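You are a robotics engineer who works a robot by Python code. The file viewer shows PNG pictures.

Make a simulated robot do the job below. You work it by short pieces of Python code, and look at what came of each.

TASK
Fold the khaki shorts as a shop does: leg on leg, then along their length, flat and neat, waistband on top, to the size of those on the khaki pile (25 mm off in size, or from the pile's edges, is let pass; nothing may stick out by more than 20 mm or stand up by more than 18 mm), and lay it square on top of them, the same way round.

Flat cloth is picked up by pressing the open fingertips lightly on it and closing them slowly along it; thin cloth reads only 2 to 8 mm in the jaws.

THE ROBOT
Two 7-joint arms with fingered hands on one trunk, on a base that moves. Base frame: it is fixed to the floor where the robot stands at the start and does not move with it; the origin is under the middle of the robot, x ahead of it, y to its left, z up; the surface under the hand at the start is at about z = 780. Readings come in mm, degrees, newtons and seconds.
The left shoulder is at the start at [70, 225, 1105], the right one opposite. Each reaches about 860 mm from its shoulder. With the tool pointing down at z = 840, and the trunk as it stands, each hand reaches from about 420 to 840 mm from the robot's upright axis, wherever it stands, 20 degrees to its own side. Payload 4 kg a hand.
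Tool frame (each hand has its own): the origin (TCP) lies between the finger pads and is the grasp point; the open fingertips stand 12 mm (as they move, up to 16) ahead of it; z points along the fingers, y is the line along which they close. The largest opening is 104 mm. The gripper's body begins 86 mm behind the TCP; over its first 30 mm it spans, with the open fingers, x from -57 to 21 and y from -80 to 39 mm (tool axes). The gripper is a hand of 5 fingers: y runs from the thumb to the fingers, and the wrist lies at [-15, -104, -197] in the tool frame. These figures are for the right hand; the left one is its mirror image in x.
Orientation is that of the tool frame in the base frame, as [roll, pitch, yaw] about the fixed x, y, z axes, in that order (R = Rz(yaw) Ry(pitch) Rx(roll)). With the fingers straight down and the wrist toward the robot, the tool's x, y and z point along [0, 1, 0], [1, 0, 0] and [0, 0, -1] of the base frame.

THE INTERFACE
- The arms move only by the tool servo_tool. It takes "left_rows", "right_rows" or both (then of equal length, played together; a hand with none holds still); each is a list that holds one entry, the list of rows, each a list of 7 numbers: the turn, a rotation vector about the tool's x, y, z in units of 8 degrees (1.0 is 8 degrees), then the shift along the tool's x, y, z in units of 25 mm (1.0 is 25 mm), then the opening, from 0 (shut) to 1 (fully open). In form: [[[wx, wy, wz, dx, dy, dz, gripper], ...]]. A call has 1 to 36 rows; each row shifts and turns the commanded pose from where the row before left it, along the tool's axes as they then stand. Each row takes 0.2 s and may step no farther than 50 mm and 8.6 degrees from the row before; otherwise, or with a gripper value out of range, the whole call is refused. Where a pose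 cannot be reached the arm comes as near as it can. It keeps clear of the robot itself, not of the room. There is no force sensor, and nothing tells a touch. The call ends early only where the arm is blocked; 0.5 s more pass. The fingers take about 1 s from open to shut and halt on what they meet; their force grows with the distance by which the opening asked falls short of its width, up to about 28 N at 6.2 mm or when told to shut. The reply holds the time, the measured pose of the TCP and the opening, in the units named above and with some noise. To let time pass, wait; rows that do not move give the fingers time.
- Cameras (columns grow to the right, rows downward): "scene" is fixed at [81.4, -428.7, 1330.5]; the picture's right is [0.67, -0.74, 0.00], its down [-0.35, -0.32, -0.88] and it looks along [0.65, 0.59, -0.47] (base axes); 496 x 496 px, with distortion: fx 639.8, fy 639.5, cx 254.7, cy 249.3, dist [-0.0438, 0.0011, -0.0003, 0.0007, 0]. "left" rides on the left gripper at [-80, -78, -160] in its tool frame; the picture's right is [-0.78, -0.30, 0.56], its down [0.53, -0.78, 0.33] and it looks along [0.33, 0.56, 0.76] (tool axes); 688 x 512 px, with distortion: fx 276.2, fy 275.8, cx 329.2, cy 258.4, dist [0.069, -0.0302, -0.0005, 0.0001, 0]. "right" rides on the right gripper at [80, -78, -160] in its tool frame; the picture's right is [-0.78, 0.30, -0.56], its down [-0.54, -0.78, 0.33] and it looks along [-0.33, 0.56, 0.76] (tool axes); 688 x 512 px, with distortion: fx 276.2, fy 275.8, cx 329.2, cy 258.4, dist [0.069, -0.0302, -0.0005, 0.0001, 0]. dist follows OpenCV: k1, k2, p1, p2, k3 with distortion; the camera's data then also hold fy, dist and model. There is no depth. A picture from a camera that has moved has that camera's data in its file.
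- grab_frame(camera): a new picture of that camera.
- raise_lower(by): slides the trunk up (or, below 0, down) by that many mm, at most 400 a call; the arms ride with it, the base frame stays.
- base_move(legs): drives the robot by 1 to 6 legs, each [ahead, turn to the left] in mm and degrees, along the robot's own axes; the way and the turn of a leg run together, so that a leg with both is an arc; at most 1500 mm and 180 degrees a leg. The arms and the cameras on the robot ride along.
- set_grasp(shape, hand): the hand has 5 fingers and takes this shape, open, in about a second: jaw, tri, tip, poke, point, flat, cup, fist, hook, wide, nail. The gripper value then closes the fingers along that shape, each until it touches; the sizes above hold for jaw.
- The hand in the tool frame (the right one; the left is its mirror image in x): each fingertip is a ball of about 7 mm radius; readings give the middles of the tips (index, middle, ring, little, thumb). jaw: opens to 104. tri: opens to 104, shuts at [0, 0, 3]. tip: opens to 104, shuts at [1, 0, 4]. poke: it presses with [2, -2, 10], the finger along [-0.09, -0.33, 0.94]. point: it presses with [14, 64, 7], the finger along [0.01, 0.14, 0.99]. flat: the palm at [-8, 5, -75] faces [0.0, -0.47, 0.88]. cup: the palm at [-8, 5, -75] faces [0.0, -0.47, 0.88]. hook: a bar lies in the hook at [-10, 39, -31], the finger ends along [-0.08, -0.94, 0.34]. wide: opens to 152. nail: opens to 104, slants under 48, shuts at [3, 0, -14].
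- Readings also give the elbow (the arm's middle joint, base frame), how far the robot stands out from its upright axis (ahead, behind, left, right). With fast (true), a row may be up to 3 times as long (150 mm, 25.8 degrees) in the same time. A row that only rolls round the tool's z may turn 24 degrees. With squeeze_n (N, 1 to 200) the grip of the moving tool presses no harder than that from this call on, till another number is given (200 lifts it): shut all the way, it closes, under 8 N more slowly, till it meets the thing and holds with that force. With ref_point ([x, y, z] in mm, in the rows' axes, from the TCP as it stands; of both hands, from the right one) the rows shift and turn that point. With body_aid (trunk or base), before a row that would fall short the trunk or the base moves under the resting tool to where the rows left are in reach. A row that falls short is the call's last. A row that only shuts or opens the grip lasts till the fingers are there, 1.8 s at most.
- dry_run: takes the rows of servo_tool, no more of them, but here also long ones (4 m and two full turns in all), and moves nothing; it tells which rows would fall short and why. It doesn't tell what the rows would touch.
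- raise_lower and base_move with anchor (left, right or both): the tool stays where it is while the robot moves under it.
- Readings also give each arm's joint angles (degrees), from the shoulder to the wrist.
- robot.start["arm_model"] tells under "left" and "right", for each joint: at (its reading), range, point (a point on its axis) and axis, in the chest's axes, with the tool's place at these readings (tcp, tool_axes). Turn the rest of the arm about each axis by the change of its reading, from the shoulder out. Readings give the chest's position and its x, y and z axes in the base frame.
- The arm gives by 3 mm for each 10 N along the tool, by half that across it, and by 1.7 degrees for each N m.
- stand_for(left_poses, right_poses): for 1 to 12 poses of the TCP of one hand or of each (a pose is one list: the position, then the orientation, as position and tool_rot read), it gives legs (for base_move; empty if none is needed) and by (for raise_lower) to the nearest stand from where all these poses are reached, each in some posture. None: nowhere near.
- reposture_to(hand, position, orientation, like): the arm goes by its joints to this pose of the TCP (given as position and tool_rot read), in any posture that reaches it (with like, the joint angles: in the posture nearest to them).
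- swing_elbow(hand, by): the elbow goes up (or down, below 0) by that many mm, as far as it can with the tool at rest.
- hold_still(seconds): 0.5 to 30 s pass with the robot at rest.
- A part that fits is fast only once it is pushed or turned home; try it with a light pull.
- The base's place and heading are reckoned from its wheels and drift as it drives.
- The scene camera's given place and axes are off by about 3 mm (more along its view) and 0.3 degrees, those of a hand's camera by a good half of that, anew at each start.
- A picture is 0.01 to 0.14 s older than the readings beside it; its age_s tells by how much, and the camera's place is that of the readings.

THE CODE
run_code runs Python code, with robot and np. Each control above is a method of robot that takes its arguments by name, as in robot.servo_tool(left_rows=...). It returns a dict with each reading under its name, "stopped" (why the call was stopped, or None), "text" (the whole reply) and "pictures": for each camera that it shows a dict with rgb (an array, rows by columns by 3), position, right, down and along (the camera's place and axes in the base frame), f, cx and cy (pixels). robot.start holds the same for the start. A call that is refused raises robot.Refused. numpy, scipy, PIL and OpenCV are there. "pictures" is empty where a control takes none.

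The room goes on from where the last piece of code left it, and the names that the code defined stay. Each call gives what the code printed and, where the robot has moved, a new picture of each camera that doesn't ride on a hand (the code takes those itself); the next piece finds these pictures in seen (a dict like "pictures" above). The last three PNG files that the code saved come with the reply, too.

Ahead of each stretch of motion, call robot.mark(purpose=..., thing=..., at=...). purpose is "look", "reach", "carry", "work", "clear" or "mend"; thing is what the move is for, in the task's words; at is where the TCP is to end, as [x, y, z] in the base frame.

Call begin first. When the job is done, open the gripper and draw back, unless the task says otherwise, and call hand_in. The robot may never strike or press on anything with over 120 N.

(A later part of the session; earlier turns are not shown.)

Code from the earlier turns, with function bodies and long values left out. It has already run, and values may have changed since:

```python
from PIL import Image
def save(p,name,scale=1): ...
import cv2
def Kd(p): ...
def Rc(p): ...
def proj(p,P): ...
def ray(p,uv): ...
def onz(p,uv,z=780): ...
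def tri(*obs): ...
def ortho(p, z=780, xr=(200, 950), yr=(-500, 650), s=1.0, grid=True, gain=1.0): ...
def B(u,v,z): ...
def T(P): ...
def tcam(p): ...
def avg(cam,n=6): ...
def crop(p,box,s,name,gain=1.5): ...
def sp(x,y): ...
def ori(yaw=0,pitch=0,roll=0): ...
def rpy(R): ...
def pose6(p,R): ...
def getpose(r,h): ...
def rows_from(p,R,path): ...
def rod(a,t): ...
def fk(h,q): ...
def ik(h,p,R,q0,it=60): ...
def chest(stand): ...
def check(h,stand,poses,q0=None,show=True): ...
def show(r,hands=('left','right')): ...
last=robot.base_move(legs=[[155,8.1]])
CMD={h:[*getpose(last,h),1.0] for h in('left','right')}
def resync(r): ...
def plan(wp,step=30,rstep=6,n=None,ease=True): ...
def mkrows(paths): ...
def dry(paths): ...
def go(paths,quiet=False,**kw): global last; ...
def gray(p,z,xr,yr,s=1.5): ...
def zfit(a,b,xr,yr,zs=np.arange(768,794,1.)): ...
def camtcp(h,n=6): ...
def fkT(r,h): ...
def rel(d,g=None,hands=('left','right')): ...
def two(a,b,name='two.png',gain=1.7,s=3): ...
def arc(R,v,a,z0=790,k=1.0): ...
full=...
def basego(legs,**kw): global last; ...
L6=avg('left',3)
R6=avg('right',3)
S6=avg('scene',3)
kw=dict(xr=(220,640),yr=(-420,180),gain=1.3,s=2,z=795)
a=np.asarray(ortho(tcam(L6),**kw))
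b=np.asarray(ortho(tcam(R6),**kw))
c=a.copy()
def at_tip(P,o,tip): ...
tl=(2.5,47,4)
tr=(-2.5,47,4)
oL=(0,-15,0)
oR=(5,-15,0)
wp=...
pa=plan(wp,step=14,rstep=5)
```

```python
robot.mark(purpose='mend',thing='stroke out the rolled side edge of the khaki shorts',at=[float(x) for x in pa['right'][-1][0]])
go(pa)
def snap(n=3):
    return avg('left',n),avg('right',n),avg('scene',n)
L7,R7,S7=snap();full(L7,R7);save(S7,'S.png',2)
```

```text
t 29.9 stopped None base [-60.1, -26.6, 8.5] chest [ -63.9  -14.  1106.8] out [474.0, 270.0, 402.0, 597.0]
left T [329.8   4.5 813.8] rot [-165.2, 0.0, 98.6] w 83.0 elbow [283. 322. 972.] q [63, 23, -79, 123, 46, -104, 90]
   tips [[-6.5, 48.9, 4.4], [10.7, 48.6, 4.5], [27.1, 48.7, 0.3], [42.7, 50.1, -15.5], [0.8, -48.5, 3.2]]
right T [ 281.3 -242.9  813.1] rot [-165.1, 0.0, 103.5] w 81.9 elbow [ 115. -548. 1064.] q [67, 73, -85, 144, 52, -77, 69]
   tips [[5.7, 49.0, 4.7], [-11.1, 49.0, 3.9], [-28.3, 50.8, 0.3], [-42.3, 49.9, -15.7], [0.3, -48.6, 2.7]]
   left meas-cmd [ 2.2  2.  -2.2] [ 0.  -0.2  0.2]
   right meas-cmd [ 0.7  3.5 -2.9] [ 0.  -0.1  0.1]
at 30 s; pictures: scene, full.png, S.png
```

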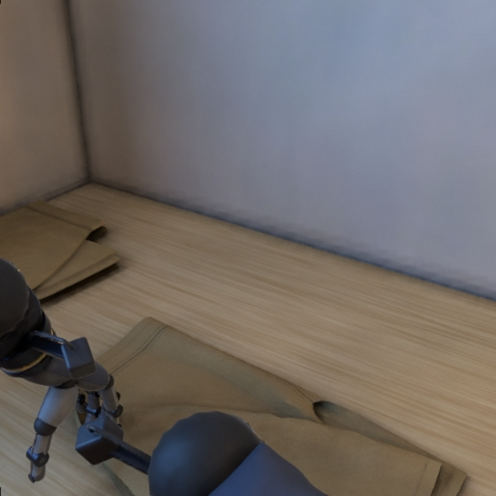

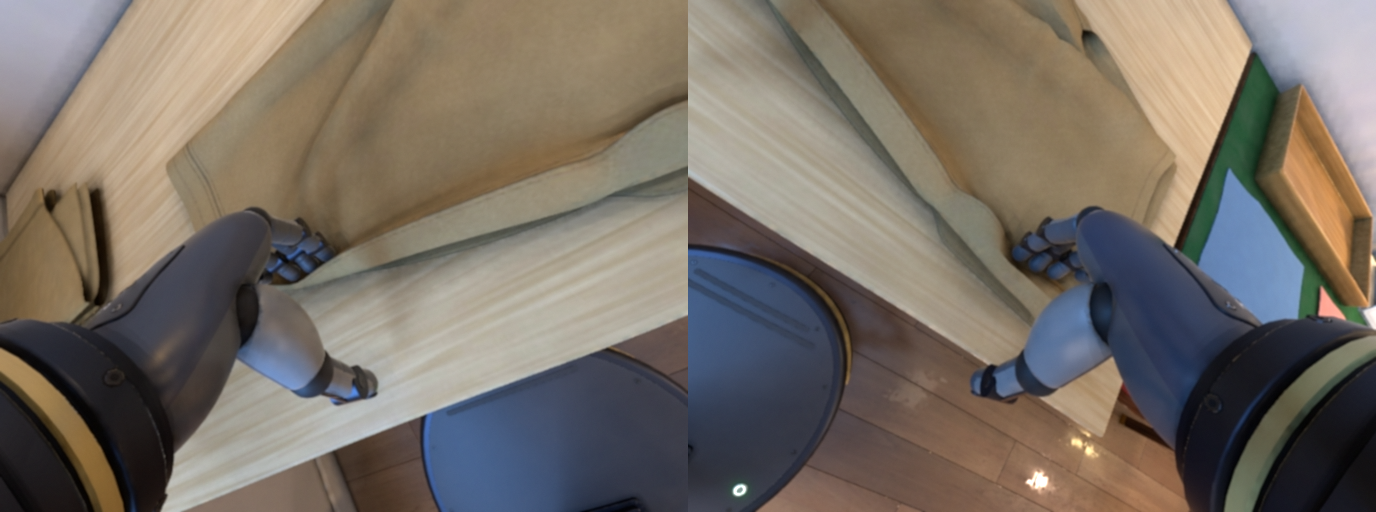

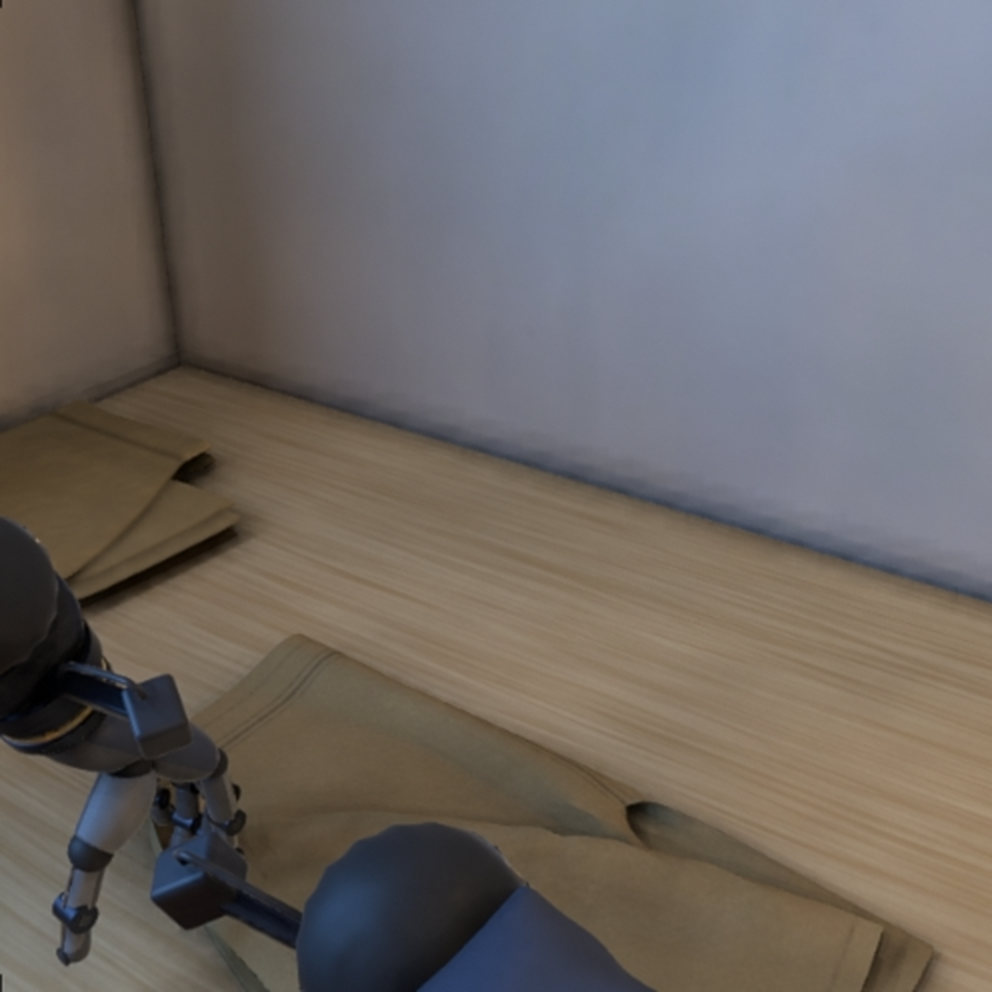

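```python
kw=dict(xr=(220,640),yr=(-420,180),gain=1.3,s=2,z=790)
ortho(tcam(L7),**kw).save('oL.png');ortho(tcam(R7),**kw).save('oR.png');crop(R7,(150,100,400,350),4,'b.png',1.3)
```

```text
at 30 s; pictures: oL.png, oR.png, b.png
```

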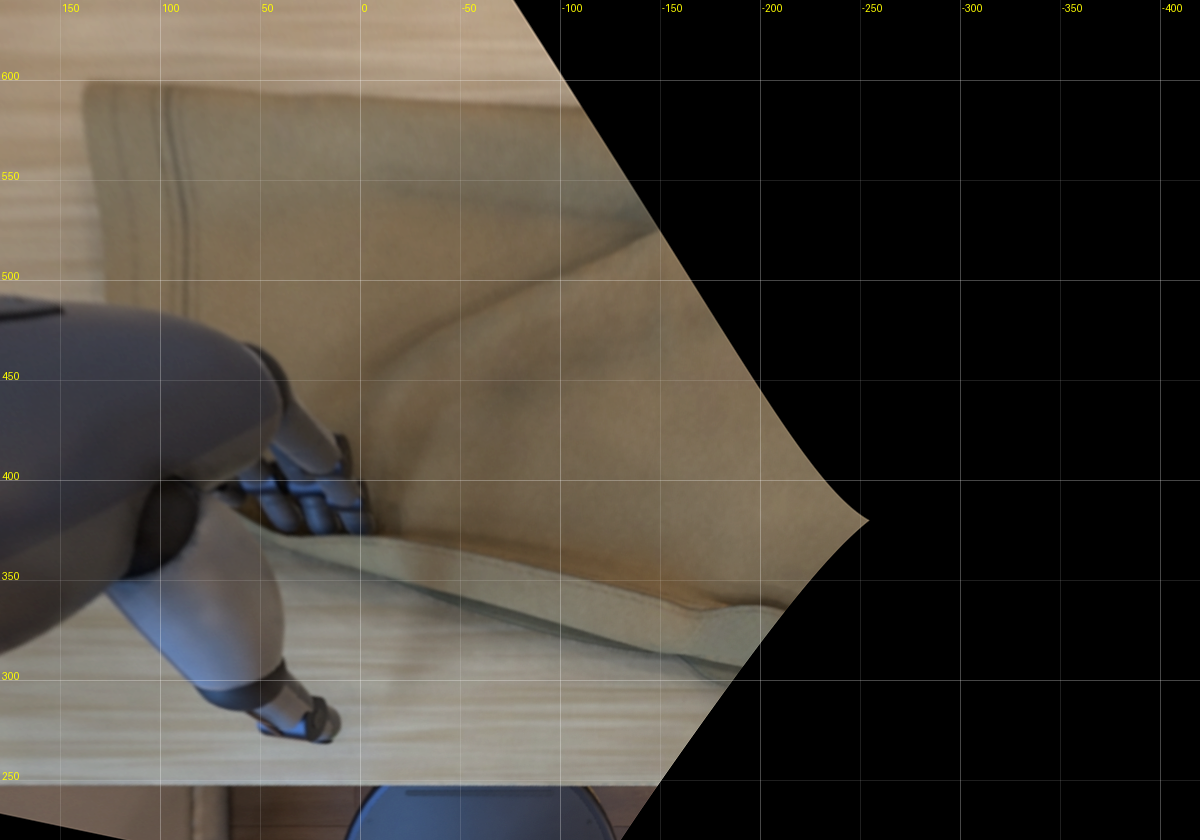

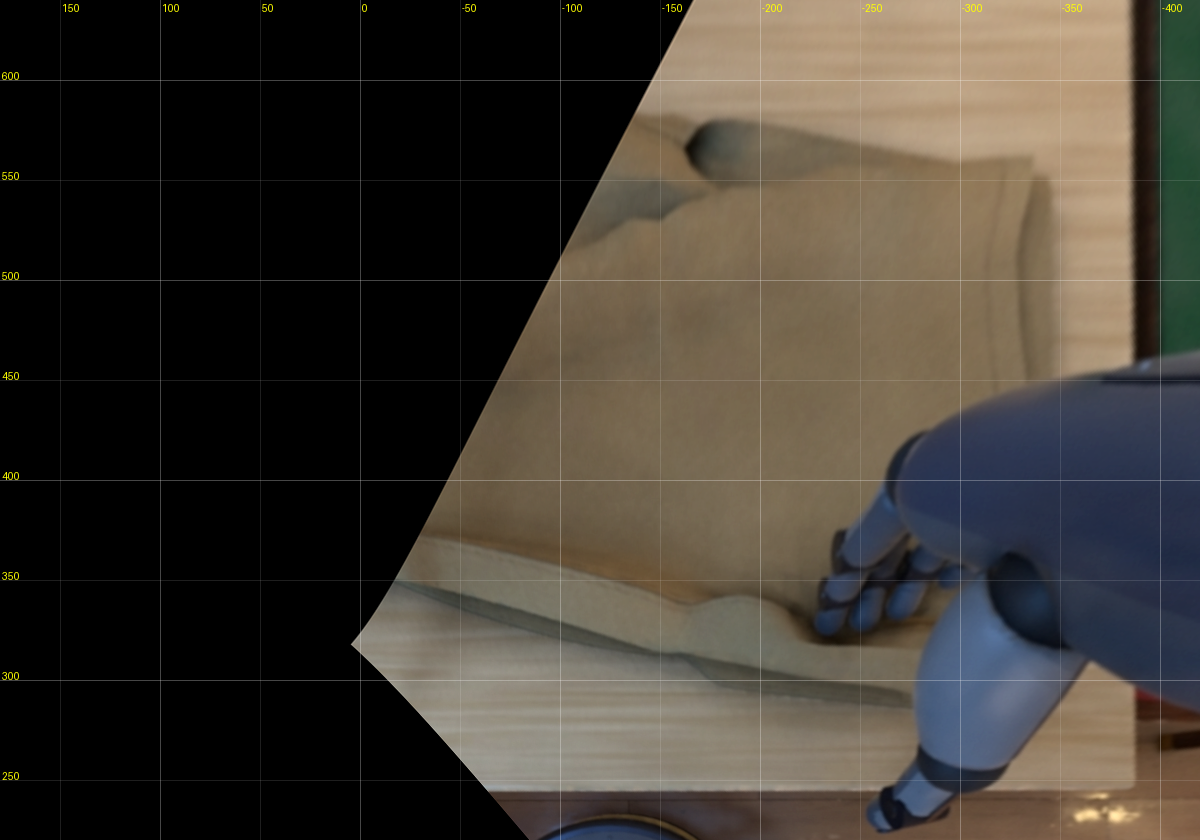

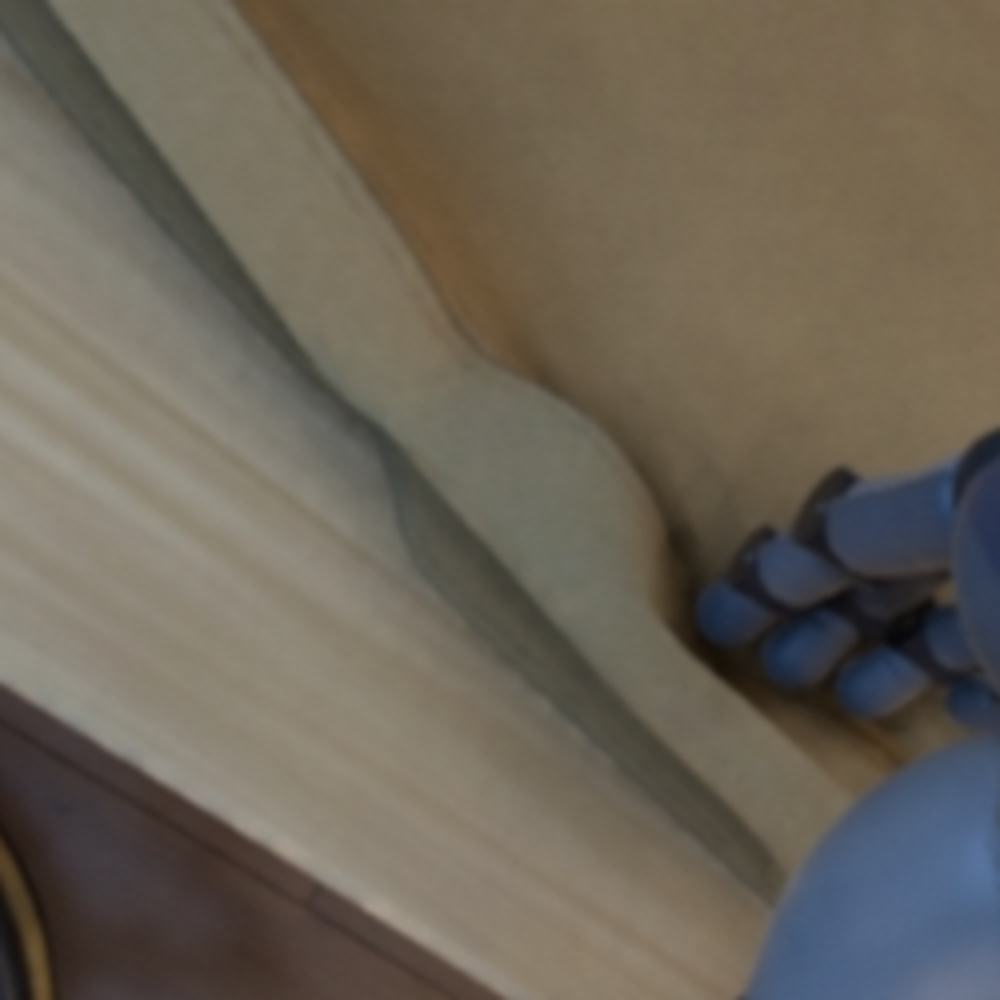

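```python
oL=(0,-20,0);oR=(5,-30,0)
wp={'left':[(at_tip((350,5,798),(0,-18,0),tl),(0,-18,0),None),(at_tip((326,6,798),oL,tl),oL,None)],
    'right':[(at_tip((302,-247,799),(5,-23,0),tr),(5,-23,0),None),(at_tip((274,-250,799),oR,tr),oR,None)]}
pa=plan(wp,step=12,rstep=4)
r=dry(pa)
if 'fall short' not in r['text']:
    robot.mark(purpose='mend',thing='stroke out the side edge of the khaki shorts',at=[float(x) for x in pa['right'][-1][0]])
    go(pa)
    L8,R8,S8=snap();full(L8,R8)
    ortho(tcam(L8),**kw).save('oL.png');ortho(tcam(R8),**kw).save('oR.png')
```

```text
every row is in reach
t 31.4 stopped None base [-60.1, -26.6, 8.5] chest [ -64.4  -13.9 1106.3] out [431.0, 270.0, 399.0, 596.0]
left T [284.9   4.  817.1] rot [-160.2, -0.1, 98.8] w 83.0 elbow [ 298.  324. 1002.] q [70, 23, -85, 127, 56, -102, 99]
   tips [[-6.5, 48.9, 4.4], [10.7, 48.6, 4.5], [27.1, 48.7, 0.3], [42.7, 50.1, -15.5], [0.8, -48.5, 3.2]]
right T [ 235.8 -247.9  825.5] rot [-150.2, -0.2, 103.3] w 81.9 elbow [ 122. -545. 1068.] q [70, 72, -84, 142, 70, -84, 65]
   tips [[6.0, 47.5, 4.4], [-11.1, 49.0, 3.9], [-28.3, 50.8, 0.3], [-42.3, 49.9, -15.7], [0.3, -48.6, 2.7]]
   left meas-cmd [ 1.7  0.5 -0.7] [ 0.1 -0.2  0.4]
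   right meas-cmd [ 0.6  3.  -0.5] [ 0.2 -0.2 -0.1]
at 31 s; pictures: scene, full.png, oL.png, oR.png
```

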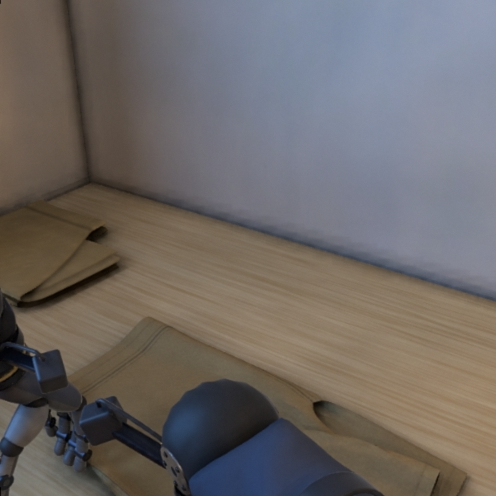

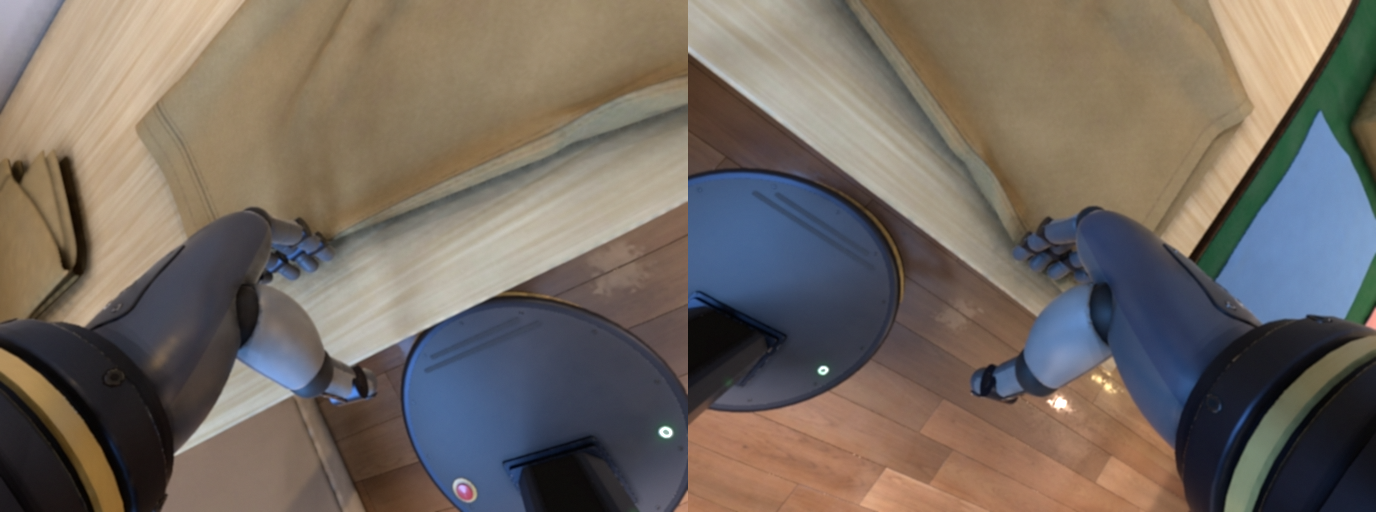

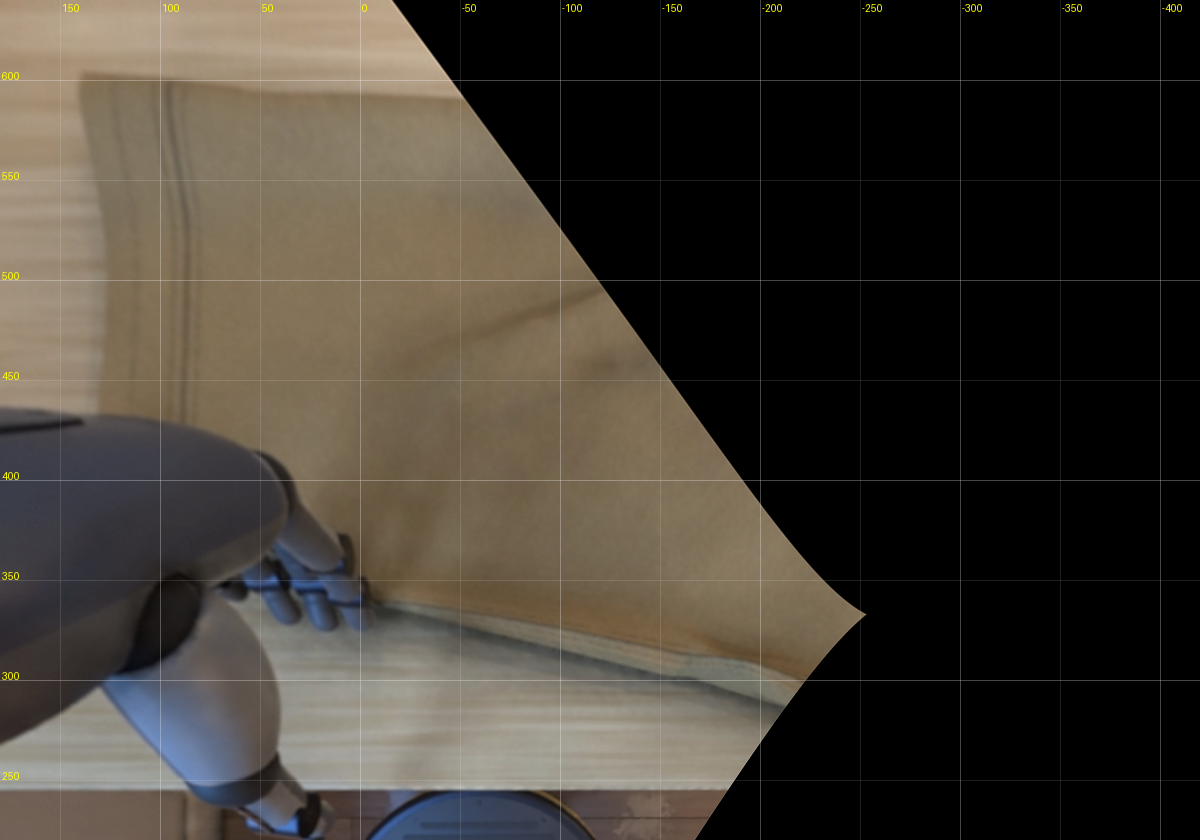

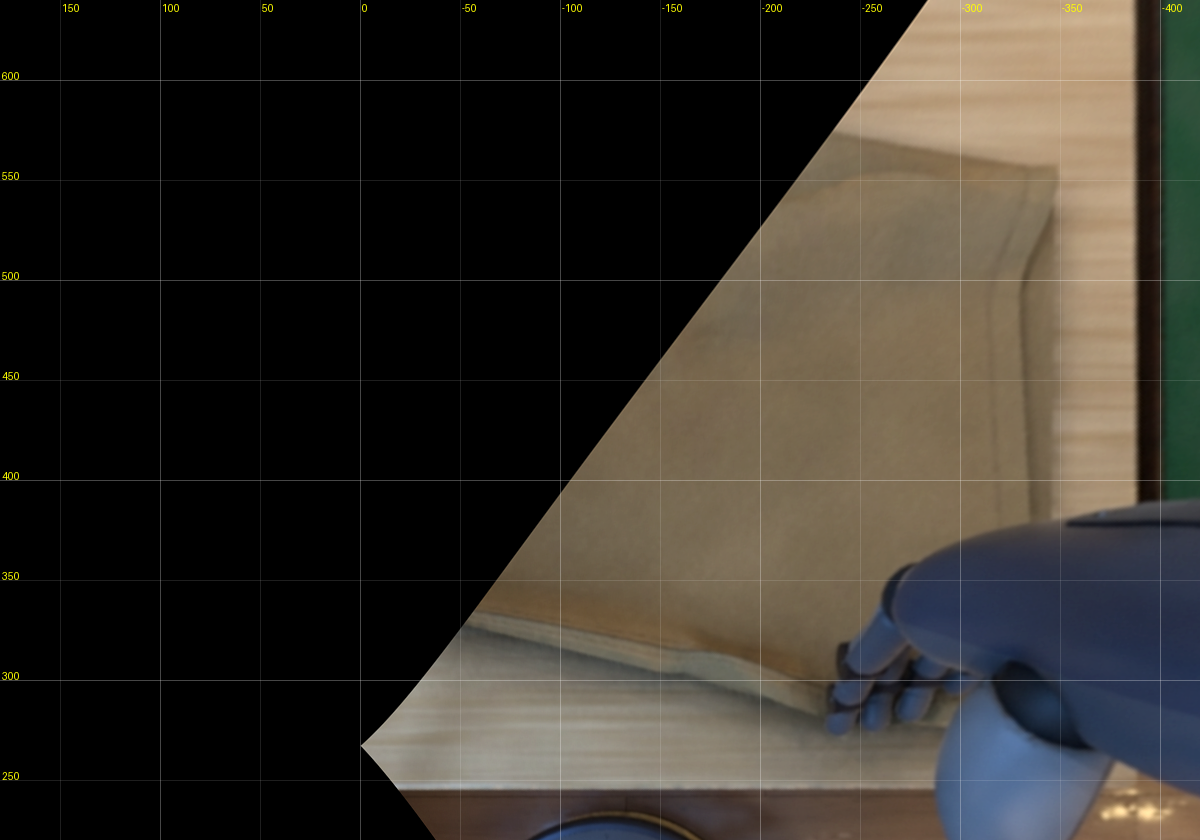

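```python
def trunk(by,**kw):
    global last
    z0=last['chest position'][2]
    last=robot.raise_lower(by=by,**kw)
    if 'anchor' not in kw:
        for h in CMD: CMD[h][0]=CMD[h][0]+np.array([0,0,by])
    show(last)
    for h in CMD:
        p,R=getpose(last,h);print('  ',h,'meas-cmd',T(p-CMD[h][0]).round(1))
    if last['stopped']: print(last['text'])
robot.mark(purpose='clear',thing='khaki shorts',at=[float(x) for x in CMD['right'][0]+[0,0,110]])
trunk(110)
L9,R9,S9=snap();full(L9,R9)
kw=dict(xr=(220,640),yr=(-420,180),gain=1.3,s=2,z=788)
ortho(tcam(L9),**kw).save('oL.png');ortho(tcam(R9),**kw).save('oR.png')
```

```text
t 33.2 stopped None base [-60.1, -26.6, 8.5] chest [ -63.   -14.1 1216. ] out [431.0, 270.0, 399.0, 596.0]
left T [285.4   4.4 925.3] rot [-160.0, -0.3, 98.7] w 83.0 elbow [ 298.  324. 1110.] q [70, 24, -86, 127, 56, -101, 99]
   tips [[-6.5, 48.9, 4.4], [10.7, 48.6, 4.5], [27.1, 48.7, 0.3], [42.7, 50.1, -15.5], [0.8, -48.5, 3.2]]
right T [ 237.8 -248.3  935.6] rot [-150.1, -0.1, 103.3] w 81.9 elbow [ 120. -545. 1179.] q [71, 72, -85, 142, 70, -84, 66]
   tips [[6.0, 47.5, 4.4], [-11.1, 49.0, 3.9], [-28.3, 50.8, 0.3], [-42.3, 49.9, -15.7], [0.3, -48.6, 2.7]]
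   left meas-cmd [ 2.2  0.9 -2.5]
   right meas-cmd [ 2.6  2.6 -0.4]
at 33 s; pictures: scene, full.png, oL.png, oR.png
```

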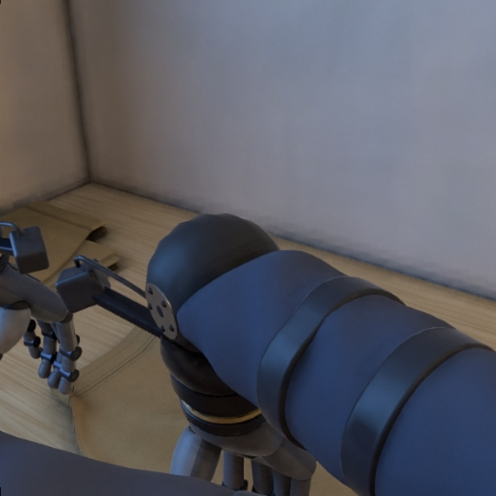

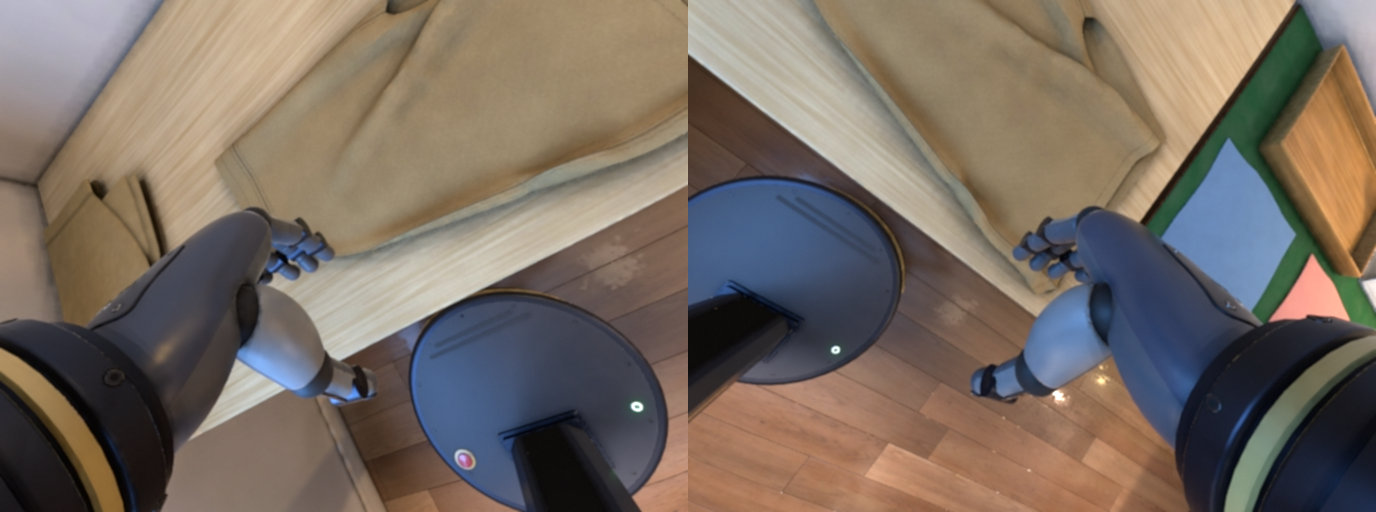

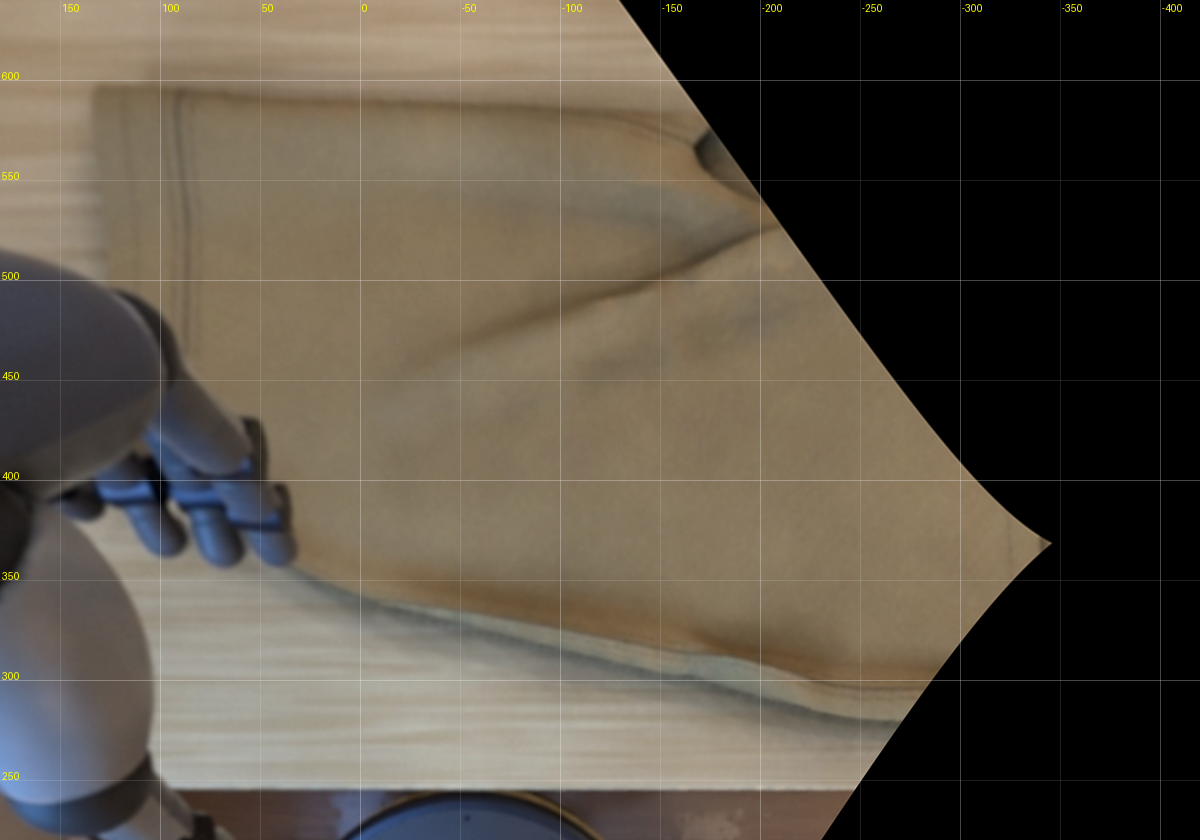

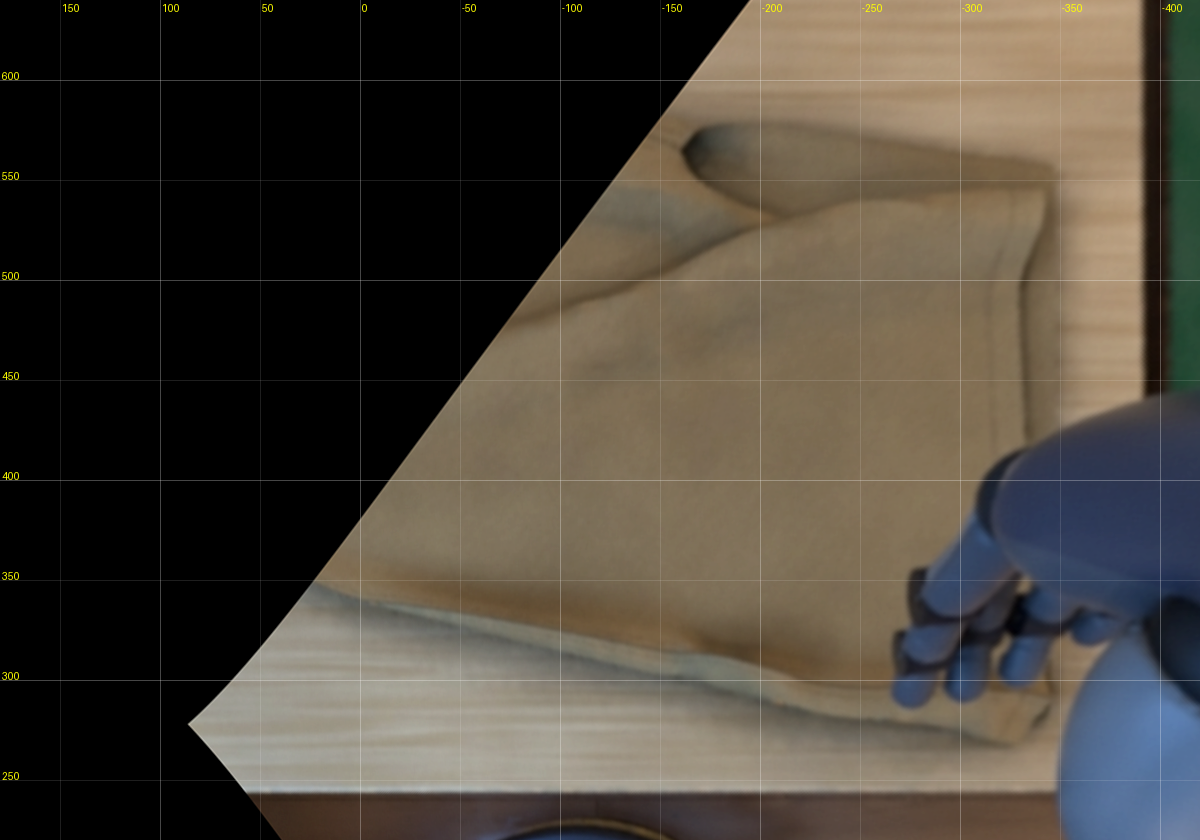

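```python
crop(S8,(0,290,260,496),5,'a.png',1.7)
crop(S7,(230,360,496,496),5,'b.png',1.7)
print('crotch',tri((tcam(S7),(627/2,807/2)),(tcam(R9),proj(tcam(R9),(565,-161,788))[0]),(tcam(L9),proj(tcam(L9),(566,-167,788))[0]),(tcam(R7),proj(tcam(R7),(565,-162,790))[0])))
print('band seam at fold',tri((tcam(S7),(335/2,651/2)),(tcam(L9),proj(tcam(L9),(595,90,788))[0])))
ws=np.zeros((0,))
def zmap(a,b,pts,half=22):
    for u,v in pts:
        print((u,v),zfit(a,b,(u-half,u+half),(v-half,v+half),np.arange(778,822,1.)),end='; ')
    print()
zmap(L9,S8,[(570,90),(520,90),(470,90),(485,-90),(510,-150)])
zmap(L9,L8,[(570,90),(520,90),(470,90),(330,-60),(315,-160),(310,-200)])
zmap(R9,L9,[(315,-160),(310,-200),(500,-140)])
```

```text
crotch (array([ 558.8, -163.1,  793.6]), [2.3, 2.1, 2.4, 1.0])
band seam at fold (array([571.6,  78.9, 807.9]), [1.9, 1.9])
(570, 90) (np.float64(784.0), np.float64(0.3)); (520, 90) (np.float64(790.0), np.float64(0.75)); (470, 90) (np.float64(803.0), np.float64(0.02)); (485, -90) (np.float64(800.0), np.float64(0.11)); (510, -150) (np.float64(797.0), np.float64(0.08)); 
(570, 90) (np.float64(801.0), np.float64(0.86)); (520, 90) (np.float64(795.0), np.float64(0.92)); (470, 90) (np.float64(821.0), np.float64(0.08)); (330, -60) (np.float64(791.0), np.float64(0.87)); (315, -160) (np.float64(787.0), np.float64(0.92)); (310, -200) (np.float64(779.0), np.float64(0.93)); 
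(315, -160) (np.float64(797.0), np.float64(0.9)); (310, -200) (np.float64(814.0), np.float64(0.94)); (500, -140) (np.float64(801.0), np.float64(0.93));
at 33 s; pictures: a.png, b.png
```

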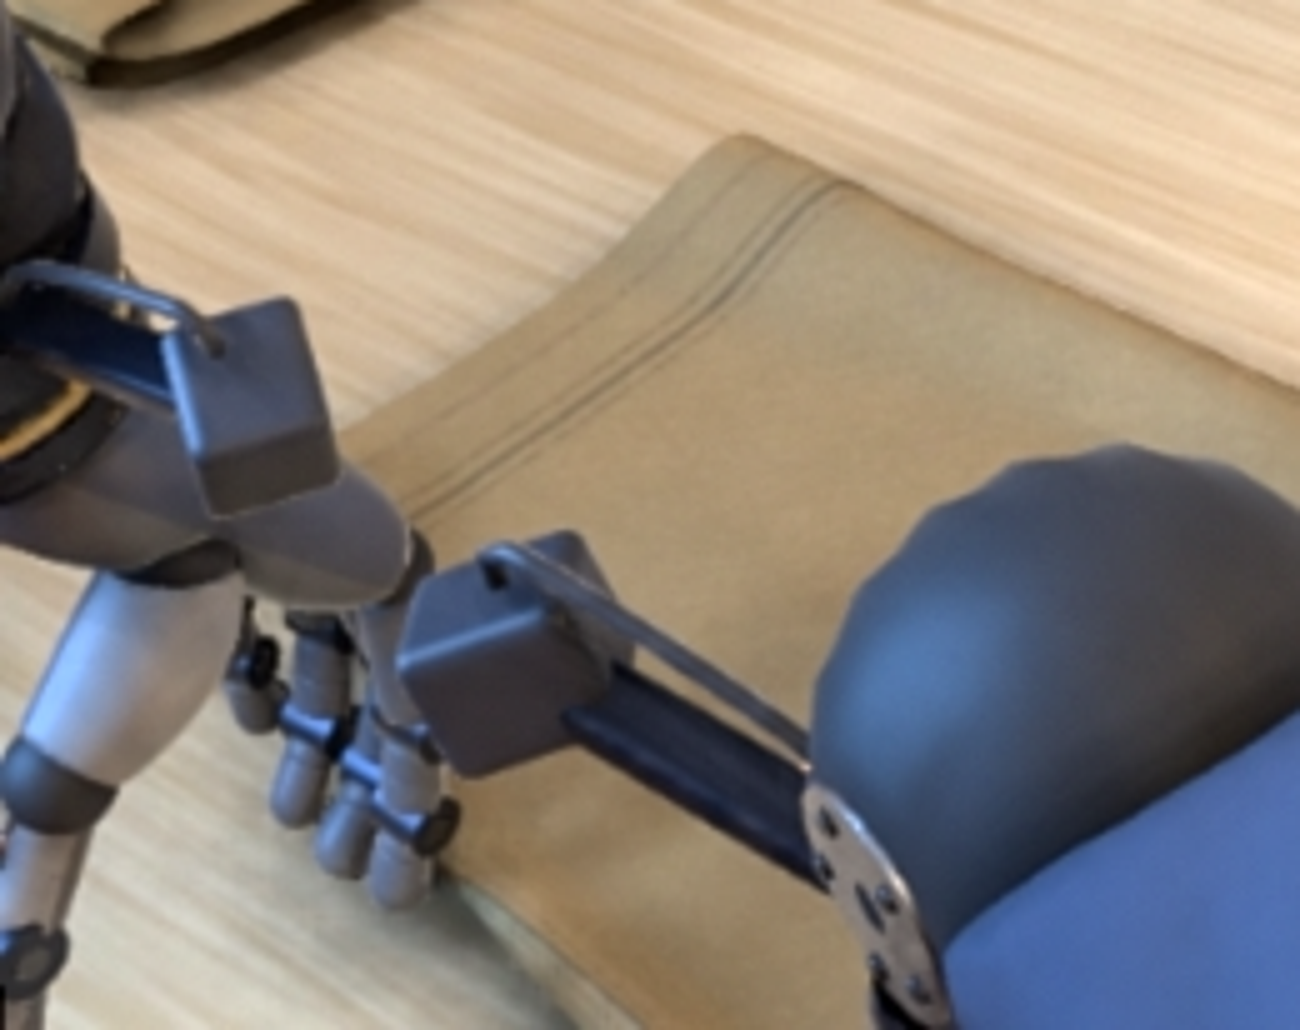

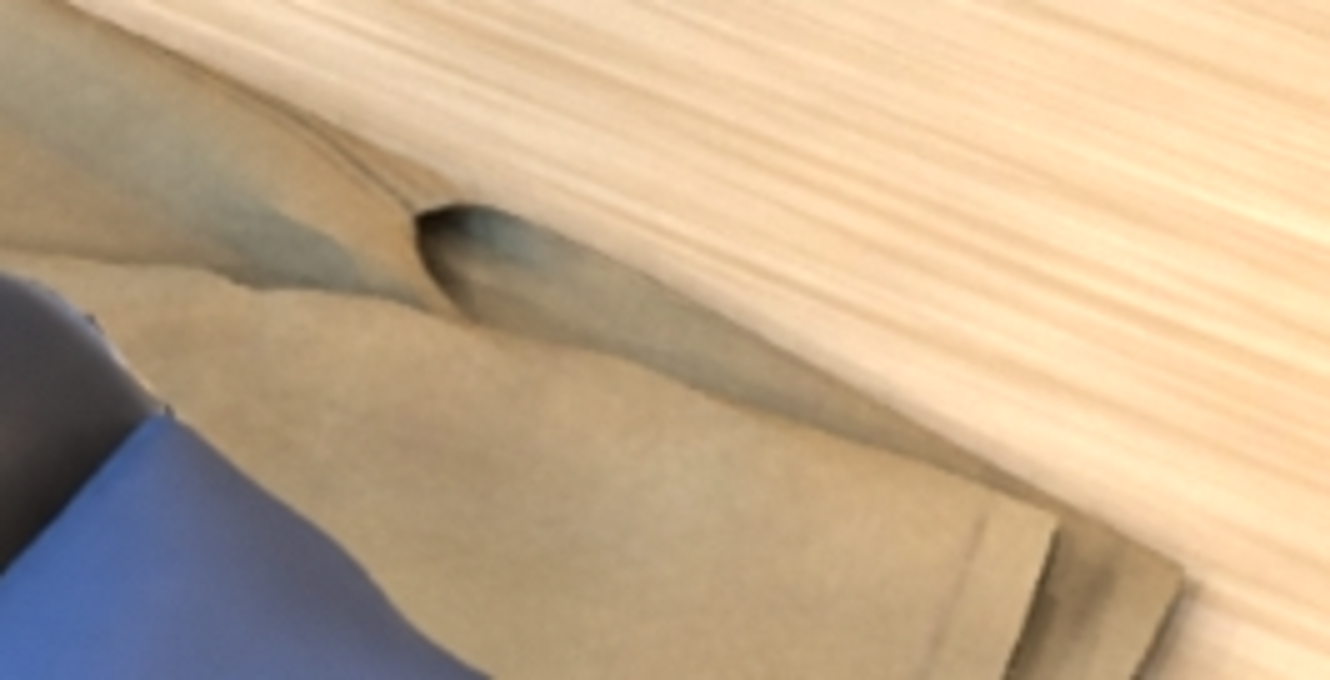

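```python
pa=plan({'left':[((345,40,880),(0,5,0),.5),((352,45,838),(0,20,0),.36)],'right':[((280,-280,885),(3,-10,0),.5),((290,-288,838),(3,0,0),.38)]},step=28,rstep=6)
r=dry(pa)
if 'fall short' not in r['text']:
    robot.mark(purpose='mend',thing='side seam of the upper leg of the khaki shorts',at=[float(x) for x in pa['right'][-1][0]])
    go(pa)
    LA,RA,SA=snap();full(LA,RA)
    kw=dict(xr=(220,640),yr=(-420,180),gain=1.3,s=2,z=790)
    ortho(tcam(LA),**kw).save('oL.png');ortho(tcam(RA),**kw).save('oR.png')
```

```text
every row is in reach
t 35.3 stopped None base [-60.1, -26.6, 8.5] chest [ -64.2  -14.5 1216.1] out [467.0, 270.0, 440.0, 613.0]
left T [355.8  46.  837.3] rot [160.0, 0.1, 98.5] w 37.4 elbow [ 261.  356. 1060.] q [60, 29, -112, 126, -8, -97, 108]
   tips [[-6.1, 23.9, 3.5], [11.2, 25.1, 3.3], [27.4, 27.0, -0.6], [42.0, 28.6, -11.7], [0.3, -25.4, 3.0]]
right T [ 291.9 -283.8  837.2] rot [-179.9, -0.5, 101.6] w 38.3 elbow [  64. -559. 1166.] q [50, 80, -95, 138, 10, -57, 83]
   tips [[5.0, 24.7, 2.9], [-10.7, 26.1, 4.4], [-27.2, 27.2, 0.2], [-42.8, 29.3, -12.0], [0.0, -25.6, 3.1]]
   left meas-cmd [ 3.8  1.  -0.7] [-0.1 -0.   0.1]
   right meas-cmd [ 1.9  4.2 -0.8] [0.5 0.1 0.2]
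at 35 s; pictures: scene, full.png, oL.png, oR.png
```

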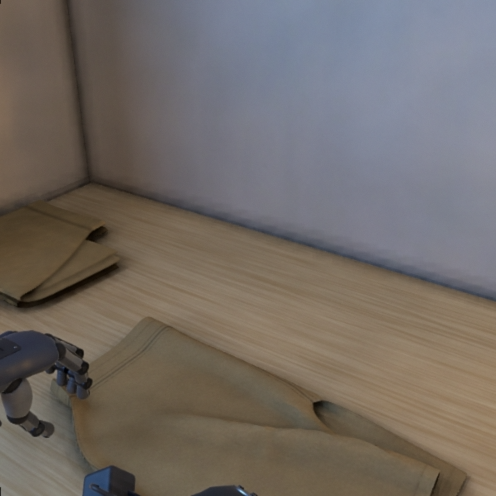

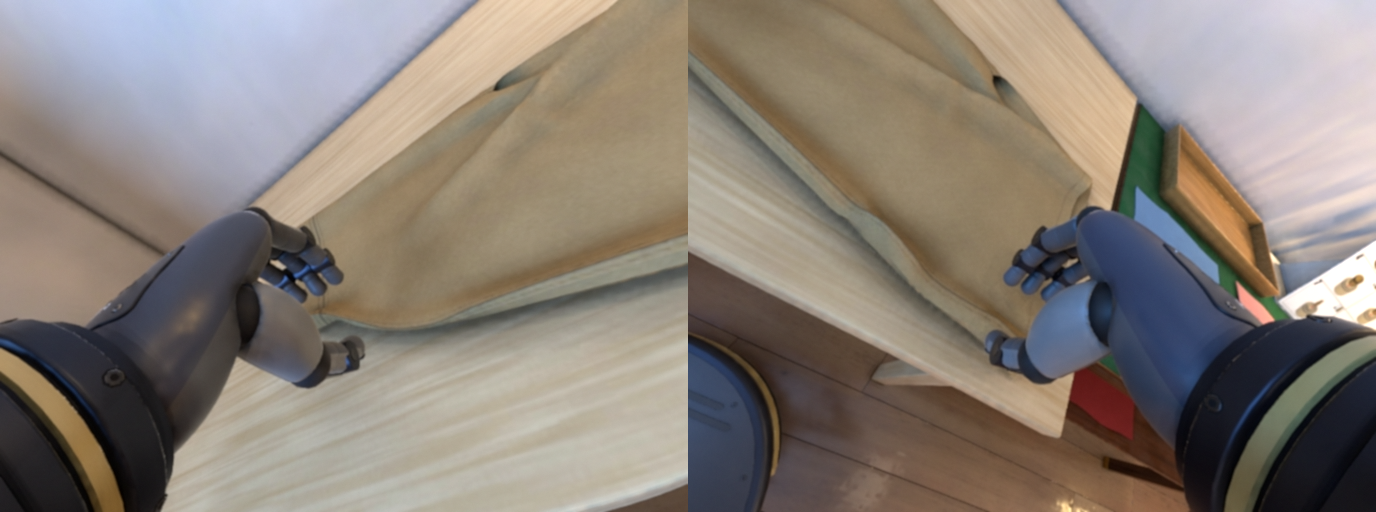

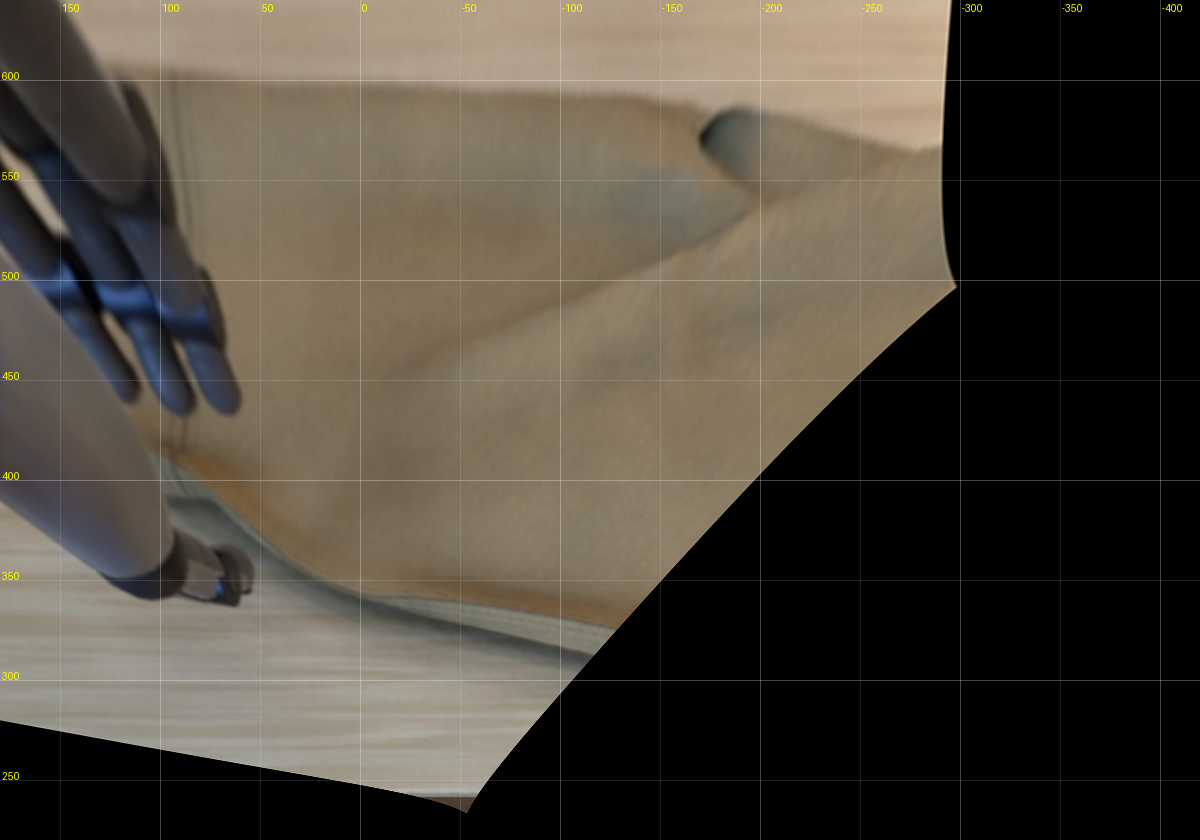

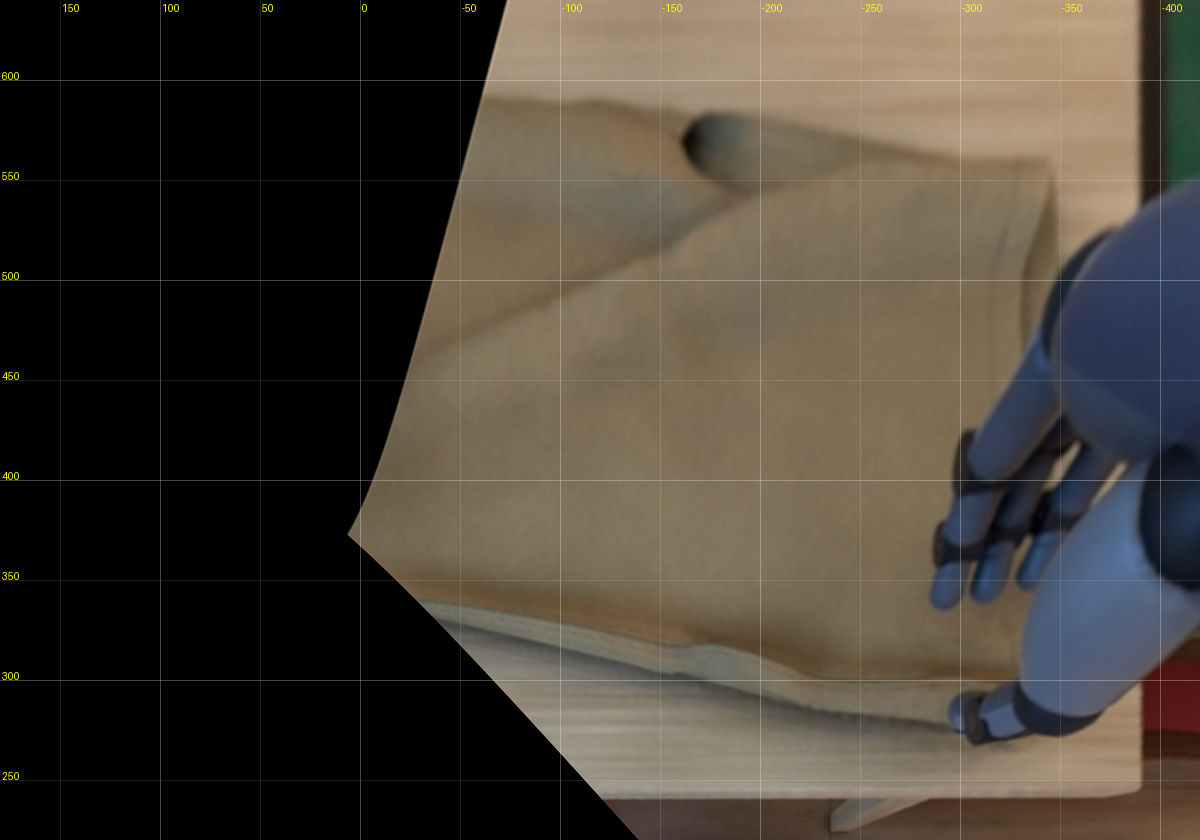

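```python
crop(SA,(20,340,160,496),7,'a.png',1.7);crop(LA,(290,260,420,380),8,'b.png',1.3)
print(T(LA['position']),T(RA['position']),T(R9['position']),T(L9['position']))
def prof(p,z,v,ur):
    us=np.arange(*ur,.5);out=[]
    for u in us:
        uv=proj(tcam(p),[(u,v+d,z) for d in np.arange(-8,9,1.)]).astype(np.float32)
        out.append(cv2.remap(p['rgb'].astype(np.float32),uv[:,0][None],uv[:,1][None],cv2.INTER_CUBIC)[0].mean(0))
    return us,np.array(out)
for p,n in((RA,'RA'),(R9,'R9'),(L9,'L9')):
    us,c=prof(p,790,-250,(265,325));rb=c[:,0]/c[:,2];g=np.gradient(rb)
    print(n,'seam at',us[np.argmax(g[30:])+30])
```

```text
[226.2804148  -35.23370374 960.9       ] [ 210.12858026 -209.64522355  997.7       ] [ 242.90214031 -166.36862754 1111.7       ] [ 267.80606059  -76.44196434 1102.9       ]
RA seam at 302.5
R9 seam at 295.5
L9 seam at 295.0
at 35 s; pictures: a.png, b.png
```

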